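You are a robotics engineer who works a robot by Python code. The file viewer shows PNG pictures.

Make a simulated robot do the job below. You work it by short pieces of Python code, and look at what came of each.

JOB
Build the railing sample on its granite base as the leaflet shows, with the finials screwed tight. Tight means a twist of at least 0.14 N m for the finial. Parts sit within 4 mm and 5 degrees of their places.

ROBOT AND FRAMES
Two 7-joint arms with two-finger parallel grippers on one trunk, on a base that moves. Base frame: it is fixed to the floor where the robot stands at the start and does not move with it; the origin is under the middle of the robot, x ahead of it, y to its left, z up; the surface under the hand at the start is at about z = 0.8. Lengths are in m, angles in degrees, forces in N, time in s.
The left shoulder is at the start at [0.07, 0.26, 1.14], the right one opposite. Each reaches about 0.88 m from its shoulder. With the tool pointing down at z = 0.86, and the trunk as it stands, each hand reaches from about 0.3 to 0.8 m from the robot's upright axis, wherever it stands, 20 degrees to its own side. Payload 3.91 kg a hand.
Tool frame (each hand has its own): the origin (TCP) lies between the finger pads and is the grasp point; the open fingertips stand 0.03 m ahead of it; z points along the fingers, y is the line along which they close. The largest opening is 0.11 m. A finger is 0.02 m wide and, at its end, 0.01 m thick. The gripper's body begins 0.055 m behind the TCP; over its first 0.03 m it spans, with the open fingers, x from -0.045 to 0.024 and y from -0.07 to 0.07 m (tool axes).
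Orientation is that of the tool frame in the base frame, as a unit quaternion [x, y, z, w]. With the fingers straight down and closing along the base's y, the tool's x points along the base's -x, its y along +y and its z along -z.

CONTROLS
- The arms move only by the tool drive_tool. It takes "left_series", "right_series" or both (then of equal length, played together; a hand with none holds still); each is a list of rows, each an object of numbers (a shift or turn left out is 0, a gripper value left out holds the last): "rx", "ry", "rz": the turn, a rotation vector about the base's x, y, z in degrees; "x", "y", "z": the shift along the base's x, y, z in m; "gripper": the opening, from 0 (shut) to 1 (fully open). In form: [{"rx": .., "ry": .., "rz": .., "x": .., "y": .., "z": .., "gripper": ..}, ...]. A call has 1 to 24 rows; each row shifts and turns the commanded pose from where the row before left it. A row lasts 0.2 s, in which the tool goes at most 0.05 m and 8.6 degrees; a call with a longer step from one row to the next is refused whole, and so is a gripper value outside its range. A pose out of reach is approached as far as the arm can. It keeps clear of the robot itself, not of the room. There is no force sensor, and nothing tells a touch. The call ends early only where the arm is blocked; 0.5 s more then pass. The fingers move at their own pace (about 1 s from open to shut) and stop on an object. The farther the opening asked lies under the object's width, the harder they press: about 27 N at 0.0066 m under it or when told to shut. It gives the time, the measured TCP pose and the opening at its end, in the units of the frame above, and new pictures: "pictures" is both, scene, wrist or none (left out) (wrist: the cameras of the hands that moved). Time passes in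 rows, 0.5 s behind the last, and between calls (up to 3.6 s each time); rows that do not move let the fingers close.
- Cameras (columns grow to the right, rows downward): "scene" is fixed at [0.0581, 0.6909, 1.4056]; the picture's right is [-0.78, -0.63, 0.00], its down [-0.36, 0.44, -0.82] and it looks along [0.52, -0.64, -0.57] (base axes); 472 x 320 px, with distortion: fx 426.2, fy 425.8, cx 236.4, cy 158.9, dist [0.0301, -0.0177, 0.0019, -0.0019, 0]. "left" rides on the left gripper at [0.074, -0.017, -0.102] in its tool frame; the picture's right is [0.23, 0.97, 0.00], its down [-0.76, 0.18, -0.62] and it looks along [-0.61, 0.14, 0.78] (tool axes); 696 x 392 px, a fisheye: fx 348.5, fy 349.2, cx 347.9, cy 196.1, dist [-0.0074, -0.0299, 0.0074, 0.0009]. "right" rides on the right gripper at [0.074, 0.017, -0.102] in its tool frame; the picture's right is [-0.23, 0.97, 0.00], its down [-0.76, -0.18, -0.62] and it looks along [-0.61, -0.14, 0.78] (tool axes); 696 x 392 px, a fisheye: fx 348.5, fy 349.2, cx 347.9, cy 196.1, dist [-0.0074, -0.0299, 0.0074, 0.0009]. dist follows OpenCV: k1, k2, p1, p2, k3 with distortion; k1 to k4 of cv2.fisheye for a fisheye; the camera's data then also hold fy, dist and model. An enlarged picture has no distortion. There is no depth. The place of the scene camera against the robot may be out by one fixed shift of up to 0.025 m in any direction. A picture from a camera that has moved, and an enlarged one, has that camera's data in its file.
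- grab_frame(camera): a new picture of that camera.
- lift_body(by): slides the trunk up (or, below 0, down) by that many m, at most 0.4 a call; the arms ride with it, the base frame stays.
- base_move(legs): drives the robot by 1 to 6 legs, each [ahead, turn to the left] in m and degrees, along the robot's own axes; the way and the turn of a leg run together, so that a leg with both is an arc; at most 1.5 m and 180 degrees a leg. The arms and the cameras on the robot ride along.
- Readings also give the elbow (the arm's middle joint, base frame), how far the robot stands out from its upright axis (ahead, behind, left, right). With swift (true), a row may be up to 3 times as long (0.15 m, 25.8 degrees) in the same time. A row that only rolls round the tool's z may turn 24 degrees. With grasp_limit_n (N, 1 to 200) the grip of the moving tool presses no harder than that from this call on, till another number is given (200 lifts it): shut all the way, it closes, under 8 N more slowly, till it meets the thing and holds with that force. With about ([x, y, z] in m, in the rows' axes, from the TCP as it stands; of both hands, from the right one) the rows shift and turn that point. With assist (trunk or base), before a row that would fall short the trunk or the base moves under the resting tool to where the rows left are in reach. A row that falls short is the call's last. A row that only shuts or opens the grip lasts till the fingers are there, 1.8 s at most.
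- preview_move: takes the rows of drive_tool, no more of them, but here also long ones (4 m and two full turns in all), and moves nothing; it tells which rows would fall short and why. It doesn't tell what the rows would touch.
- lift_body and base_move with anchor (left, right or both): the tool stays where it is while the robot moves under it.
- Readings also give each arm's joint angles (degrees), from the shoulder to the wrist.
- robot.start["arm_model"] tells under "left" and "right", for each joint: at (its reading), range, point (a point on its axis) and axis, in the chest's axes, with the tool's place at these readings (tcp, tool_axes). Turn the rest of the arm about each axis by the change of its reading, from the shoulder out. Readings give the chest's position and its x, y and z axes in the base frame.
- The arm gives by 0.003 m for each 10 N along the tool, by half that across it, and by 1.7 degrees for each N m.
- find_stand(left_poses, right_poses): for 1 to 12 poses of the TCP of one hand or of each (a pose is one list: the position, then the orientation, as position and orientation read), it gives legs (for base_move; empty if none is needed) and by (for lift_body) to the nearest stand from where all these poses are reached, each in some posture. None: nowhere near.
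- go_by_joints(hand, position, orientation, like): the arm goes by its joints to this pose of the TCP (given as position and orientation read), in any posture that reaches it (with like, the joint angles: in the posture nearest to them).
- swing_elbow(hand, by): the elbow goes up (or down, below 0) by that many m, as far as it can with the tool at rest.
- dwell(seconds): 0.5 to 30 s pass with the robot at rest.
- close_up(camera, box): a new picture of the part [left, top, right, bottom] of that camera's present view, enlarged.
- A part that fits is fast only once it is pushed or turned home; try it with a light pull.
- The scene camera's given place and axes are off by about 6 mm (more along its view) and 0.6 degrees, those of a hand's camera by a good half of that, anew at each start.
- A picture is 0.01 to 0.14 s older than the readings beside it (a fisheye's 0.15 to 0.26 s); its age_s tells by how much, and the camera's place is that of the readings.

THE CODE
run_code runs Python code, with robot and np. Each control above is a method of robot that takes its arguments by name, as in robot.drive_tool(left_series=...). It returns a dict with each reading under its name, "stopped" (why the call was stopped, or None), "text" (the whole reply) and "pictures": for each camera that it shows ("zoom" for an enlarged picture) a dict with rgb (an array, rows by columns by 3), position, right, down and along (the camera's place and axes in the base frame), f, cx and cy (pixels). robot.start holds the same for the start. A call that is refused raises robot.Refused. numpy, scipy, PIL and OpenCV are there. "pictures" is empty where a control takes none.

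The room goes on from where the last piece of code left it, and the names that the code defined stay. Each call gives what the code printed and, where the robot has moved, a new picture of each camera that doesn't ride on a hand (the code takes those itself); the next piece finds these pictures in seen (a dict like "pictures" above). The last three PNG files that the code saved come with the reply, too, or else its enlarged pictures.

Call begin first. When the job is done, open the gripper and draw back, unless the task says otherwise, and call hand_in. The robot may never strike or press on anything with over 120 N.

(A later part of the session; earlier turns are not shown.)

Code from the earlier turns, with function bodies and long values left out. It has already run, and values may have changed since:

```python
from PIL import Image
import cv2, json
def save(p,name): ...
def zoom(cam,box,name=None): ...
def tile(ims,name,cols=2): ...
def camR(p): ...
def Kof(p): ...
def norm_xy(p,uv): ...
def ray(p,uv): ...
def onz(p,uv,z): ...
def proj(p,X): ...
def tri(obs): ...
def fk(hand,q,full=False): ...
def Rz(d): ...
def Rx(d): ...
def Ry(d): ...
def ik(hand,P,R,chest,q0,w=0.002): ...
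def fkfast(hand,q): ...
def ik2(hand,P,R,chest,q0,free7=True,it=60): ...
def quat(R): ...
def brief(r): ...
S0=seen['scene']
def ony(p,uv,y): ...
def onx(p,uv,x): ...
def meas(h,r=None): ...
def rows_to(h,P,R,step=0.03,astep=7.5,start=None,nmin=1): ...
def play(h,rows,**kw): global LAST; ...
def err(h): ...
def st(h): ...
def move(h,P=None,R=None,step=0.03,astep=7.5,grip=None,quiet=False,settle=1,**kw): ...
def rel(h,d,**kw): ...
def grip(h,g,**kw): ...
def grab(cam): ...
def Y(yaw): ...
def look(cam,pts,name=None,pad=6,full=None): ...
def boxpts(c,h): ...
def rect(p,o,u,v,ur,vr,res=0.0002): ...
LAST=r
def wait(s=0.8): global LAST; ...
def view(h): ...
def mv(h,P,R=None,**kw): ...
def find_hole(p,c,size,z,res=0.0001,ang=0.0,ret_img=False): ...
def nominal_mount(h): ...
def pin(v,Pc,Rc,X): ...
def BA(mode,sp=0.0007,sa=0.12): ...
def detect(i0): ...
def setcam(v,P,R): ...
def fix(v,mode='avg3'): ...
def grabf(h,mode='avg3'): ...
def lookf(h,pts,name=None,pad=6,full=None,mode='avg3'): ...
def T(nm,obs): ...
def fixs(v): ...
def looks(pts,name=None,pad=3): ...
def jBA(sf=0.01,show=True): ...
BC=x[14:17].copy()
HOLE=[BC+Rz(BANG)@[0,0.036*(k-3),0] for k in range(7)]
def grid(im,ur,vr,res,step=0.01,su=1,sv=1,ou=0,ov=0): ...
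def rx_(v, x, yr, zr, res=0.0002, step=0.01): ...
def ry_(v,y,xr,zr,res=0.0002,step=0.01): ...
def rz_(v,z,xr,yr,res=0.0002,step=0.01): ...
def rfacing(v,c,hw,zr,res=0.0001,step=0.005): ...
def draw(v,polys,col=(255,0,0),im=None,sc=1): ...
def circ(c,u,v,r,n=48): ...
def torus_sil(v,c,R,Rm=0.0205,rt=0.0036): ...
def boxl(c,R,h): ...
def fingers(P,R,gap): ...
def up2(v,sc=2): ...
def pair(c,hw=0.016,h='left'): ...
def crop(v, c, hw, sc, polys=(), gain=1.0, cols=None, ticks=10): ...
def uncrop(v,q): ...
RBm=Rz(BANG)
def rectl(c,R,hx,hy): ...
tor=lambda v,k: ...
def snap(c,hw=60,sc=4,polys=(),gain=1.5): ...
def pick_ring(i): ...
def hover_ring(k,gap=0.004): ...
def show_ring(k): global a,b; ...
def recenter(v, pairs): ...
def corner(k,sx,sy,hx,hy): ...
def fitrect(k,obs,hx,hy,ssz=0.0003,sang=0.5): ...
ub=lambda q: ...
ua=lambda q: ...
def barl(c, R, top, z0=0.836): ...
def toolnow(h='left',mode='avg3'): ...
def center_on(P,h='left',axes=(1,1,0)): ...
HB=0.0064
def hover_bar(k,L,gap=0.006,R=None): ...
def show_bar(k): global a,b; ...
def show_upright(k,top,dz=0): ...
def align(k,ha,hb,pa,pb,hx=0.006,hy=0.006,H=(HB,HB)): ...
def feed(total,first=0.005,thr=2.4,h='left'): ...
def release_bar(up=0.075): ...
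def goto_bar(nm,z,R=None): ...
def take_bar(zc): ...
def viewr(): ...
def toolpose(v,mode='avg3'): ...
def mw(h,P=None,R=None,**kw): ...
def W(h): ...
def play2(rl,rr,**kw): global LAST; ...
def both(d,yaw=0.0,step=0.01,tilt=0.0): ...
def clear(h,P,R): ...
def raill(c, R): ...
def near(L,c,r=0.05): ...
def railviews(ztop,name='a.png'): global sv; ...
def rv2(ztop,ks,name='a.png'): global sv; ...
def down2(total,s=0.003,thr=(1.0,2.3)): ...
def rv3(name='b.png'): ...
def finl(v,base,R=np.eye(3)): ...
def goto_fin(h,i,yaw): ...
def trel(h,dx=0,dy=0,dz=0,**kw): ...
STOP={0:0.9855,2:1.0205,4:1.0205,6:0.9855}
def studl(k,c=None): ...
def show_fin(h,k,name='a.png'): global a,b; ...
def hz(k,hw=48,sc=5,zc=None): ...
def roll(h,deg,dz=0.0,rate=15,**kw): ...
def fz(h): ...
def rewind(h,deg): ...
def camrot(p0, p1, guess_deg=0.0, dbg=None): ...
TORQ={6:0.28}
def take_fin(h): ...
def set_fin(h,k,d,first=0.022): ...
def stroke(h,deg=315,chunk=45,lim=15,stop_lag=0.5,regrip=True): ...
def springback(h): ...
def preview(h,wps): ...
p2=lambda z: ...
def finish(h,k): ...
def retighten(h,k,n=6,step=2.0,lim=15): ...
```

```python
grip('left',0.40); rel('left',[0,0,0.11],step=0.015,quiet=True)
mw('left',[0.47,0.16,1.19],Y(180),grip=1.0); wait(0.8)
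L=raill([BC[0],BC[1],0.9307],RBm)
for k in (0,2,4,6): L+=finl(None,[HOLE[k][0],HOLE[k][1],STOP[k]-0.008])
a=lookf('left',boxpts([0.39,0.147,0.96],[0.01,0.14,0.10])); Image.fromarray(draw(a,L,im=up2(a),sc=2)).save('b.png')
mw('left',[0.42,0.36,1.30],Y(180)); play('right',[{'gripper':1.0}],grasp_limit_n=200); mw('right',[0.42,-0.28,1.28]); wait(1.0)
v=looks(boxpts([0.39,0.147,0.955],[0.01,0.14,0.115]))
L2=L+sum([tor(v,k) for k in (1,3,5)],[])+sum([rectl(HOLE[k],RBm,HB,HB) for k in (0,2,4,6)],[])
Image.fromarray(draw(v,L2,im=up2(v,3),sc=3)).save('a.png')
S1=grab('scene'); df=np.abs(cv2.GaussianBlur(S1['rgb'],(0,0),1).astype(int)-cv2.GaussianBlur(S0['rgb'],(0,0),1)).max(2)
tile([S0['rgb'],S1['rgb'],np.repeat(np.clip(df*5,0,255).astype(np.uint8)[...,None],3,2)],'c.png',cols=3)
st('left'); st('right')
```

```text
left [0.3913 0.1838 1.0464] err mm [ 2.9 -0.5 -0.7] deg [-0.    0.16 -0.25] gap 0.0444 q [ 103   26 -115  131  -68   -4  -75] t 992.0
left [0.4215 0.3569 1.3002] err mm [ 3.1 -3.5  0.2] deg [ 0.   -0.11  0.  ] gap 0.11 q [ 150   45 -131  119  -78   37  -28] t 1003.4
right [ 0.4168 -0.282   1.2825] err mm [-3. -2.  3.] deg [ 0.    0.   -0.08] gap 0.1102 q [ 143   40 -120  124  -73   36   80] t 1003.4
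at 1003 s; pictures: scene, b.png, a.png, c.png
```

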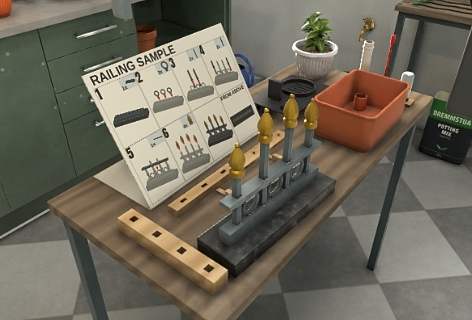

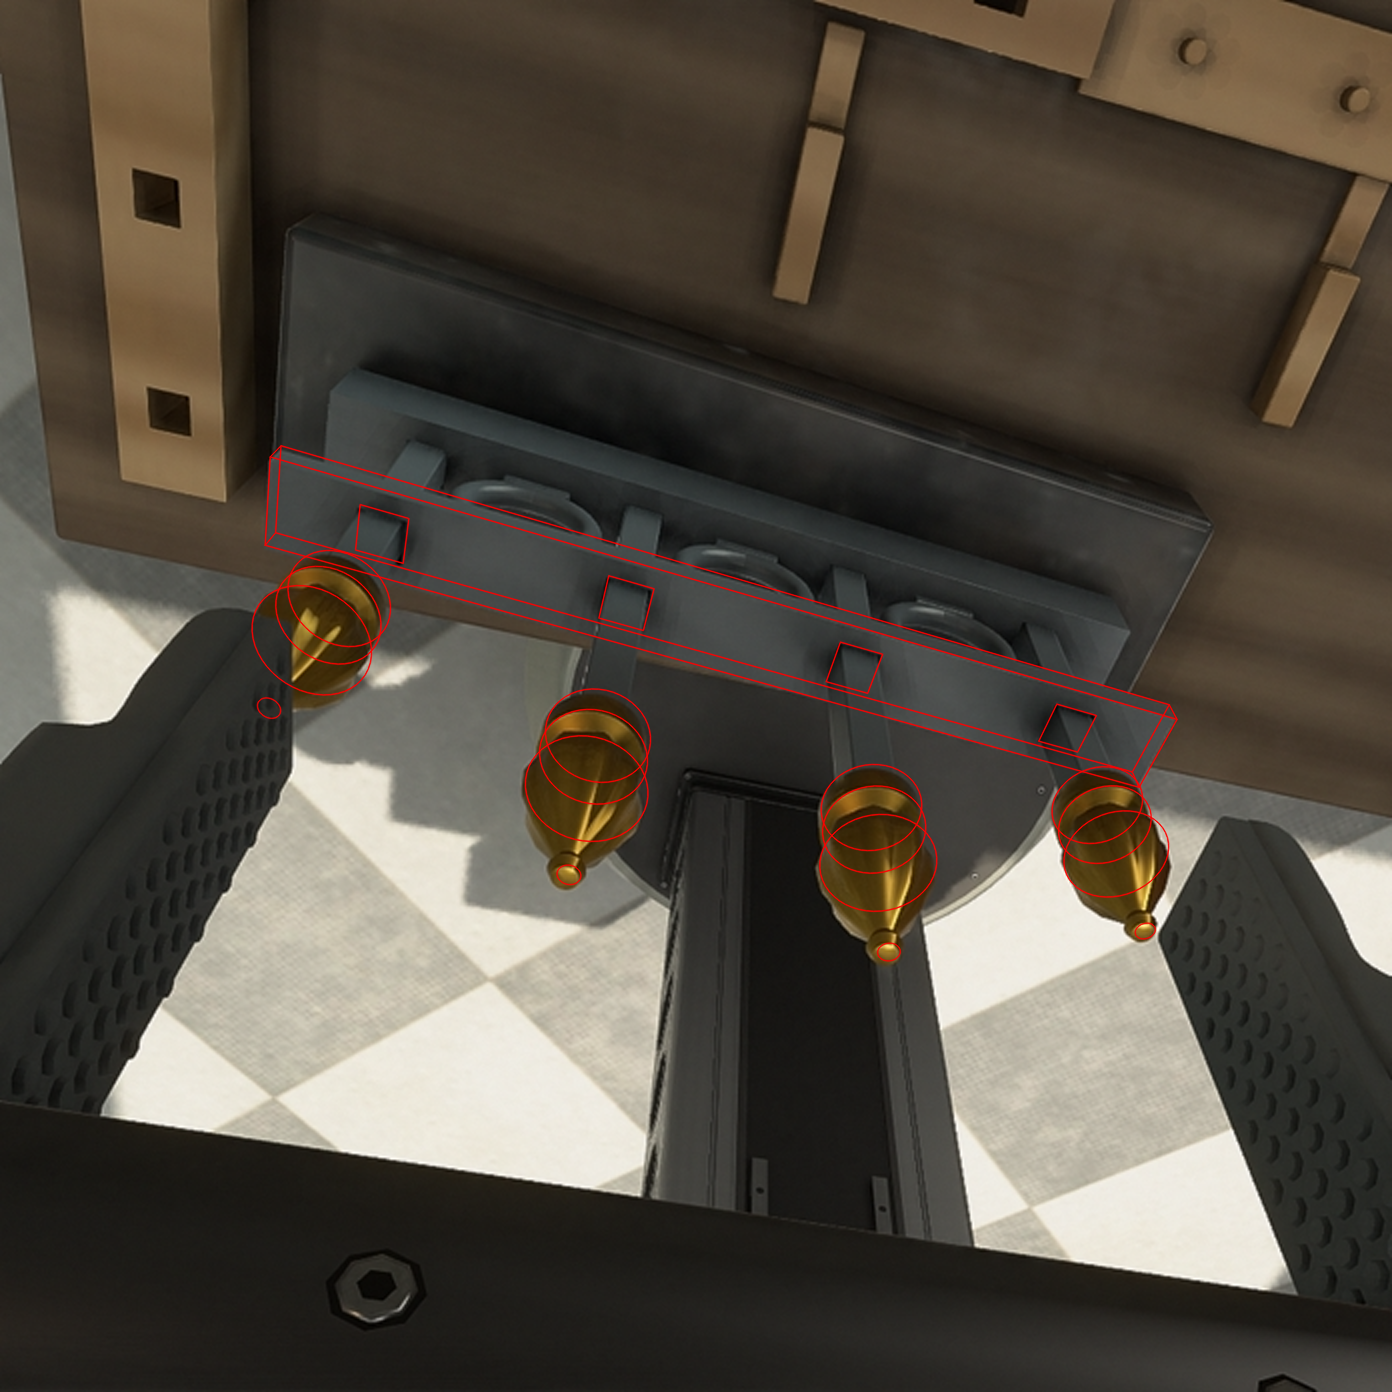

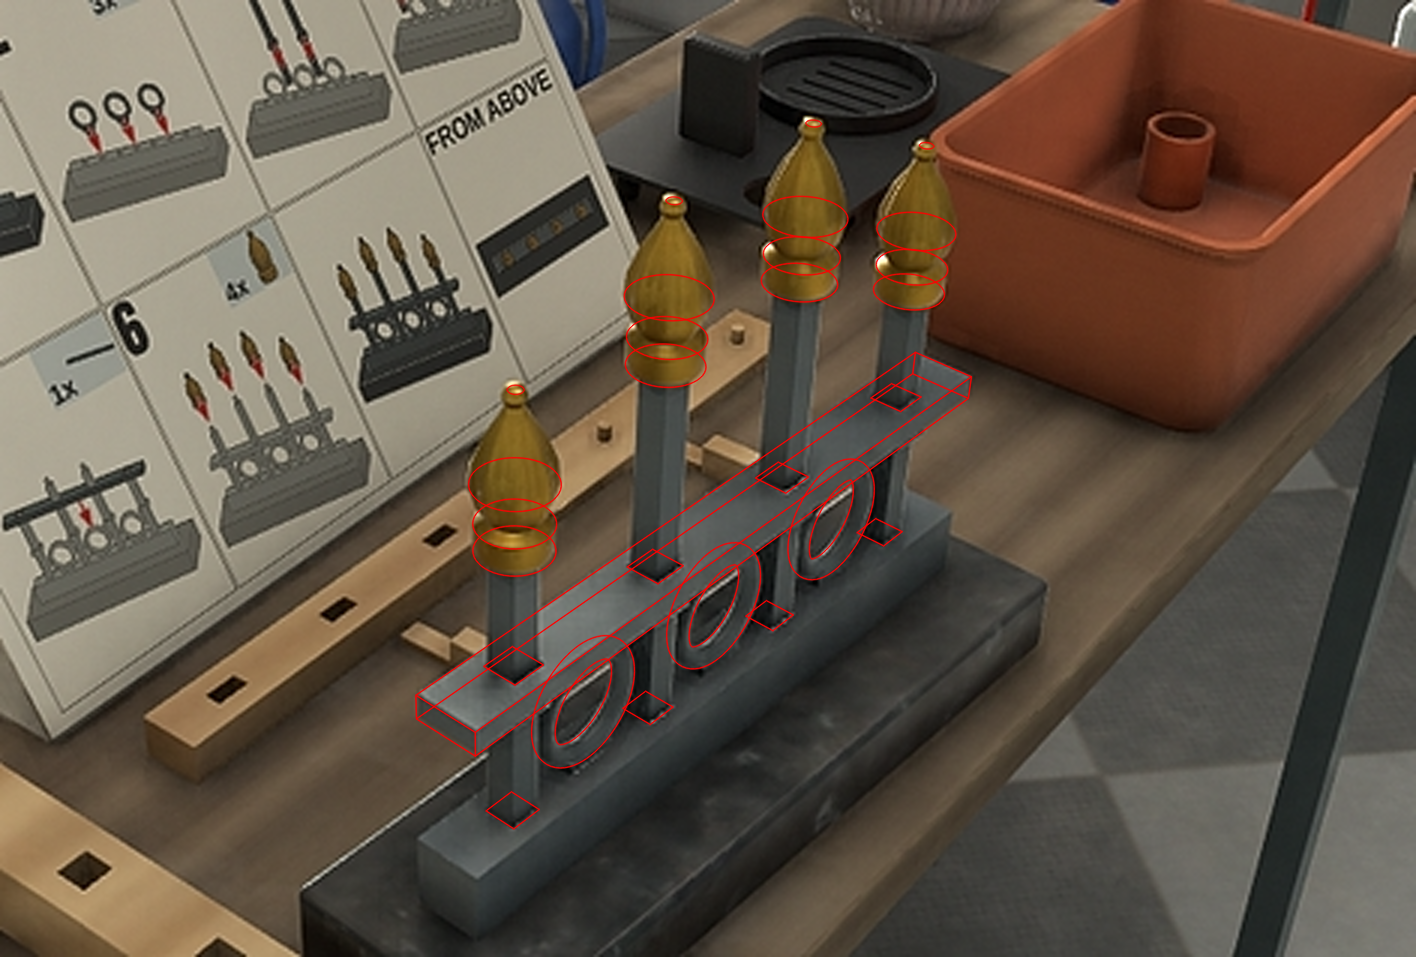

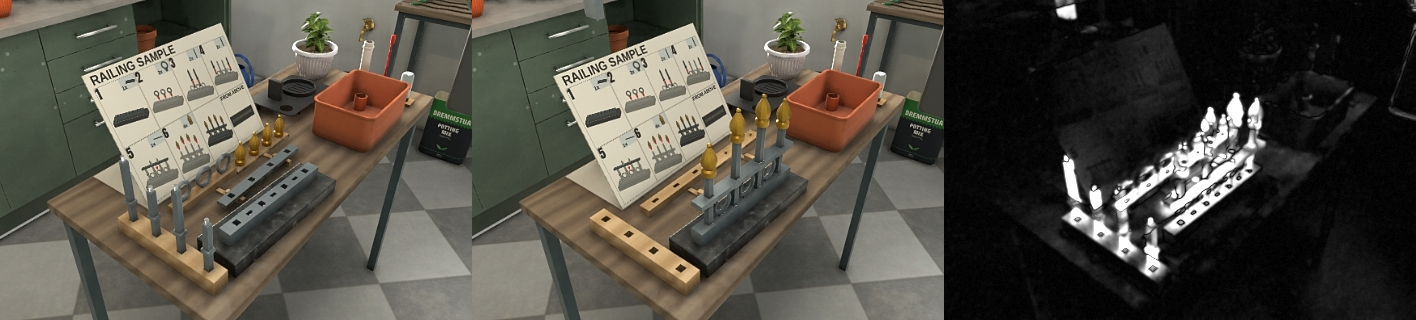

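Request:
hand_in()

```text
Handed in.
```

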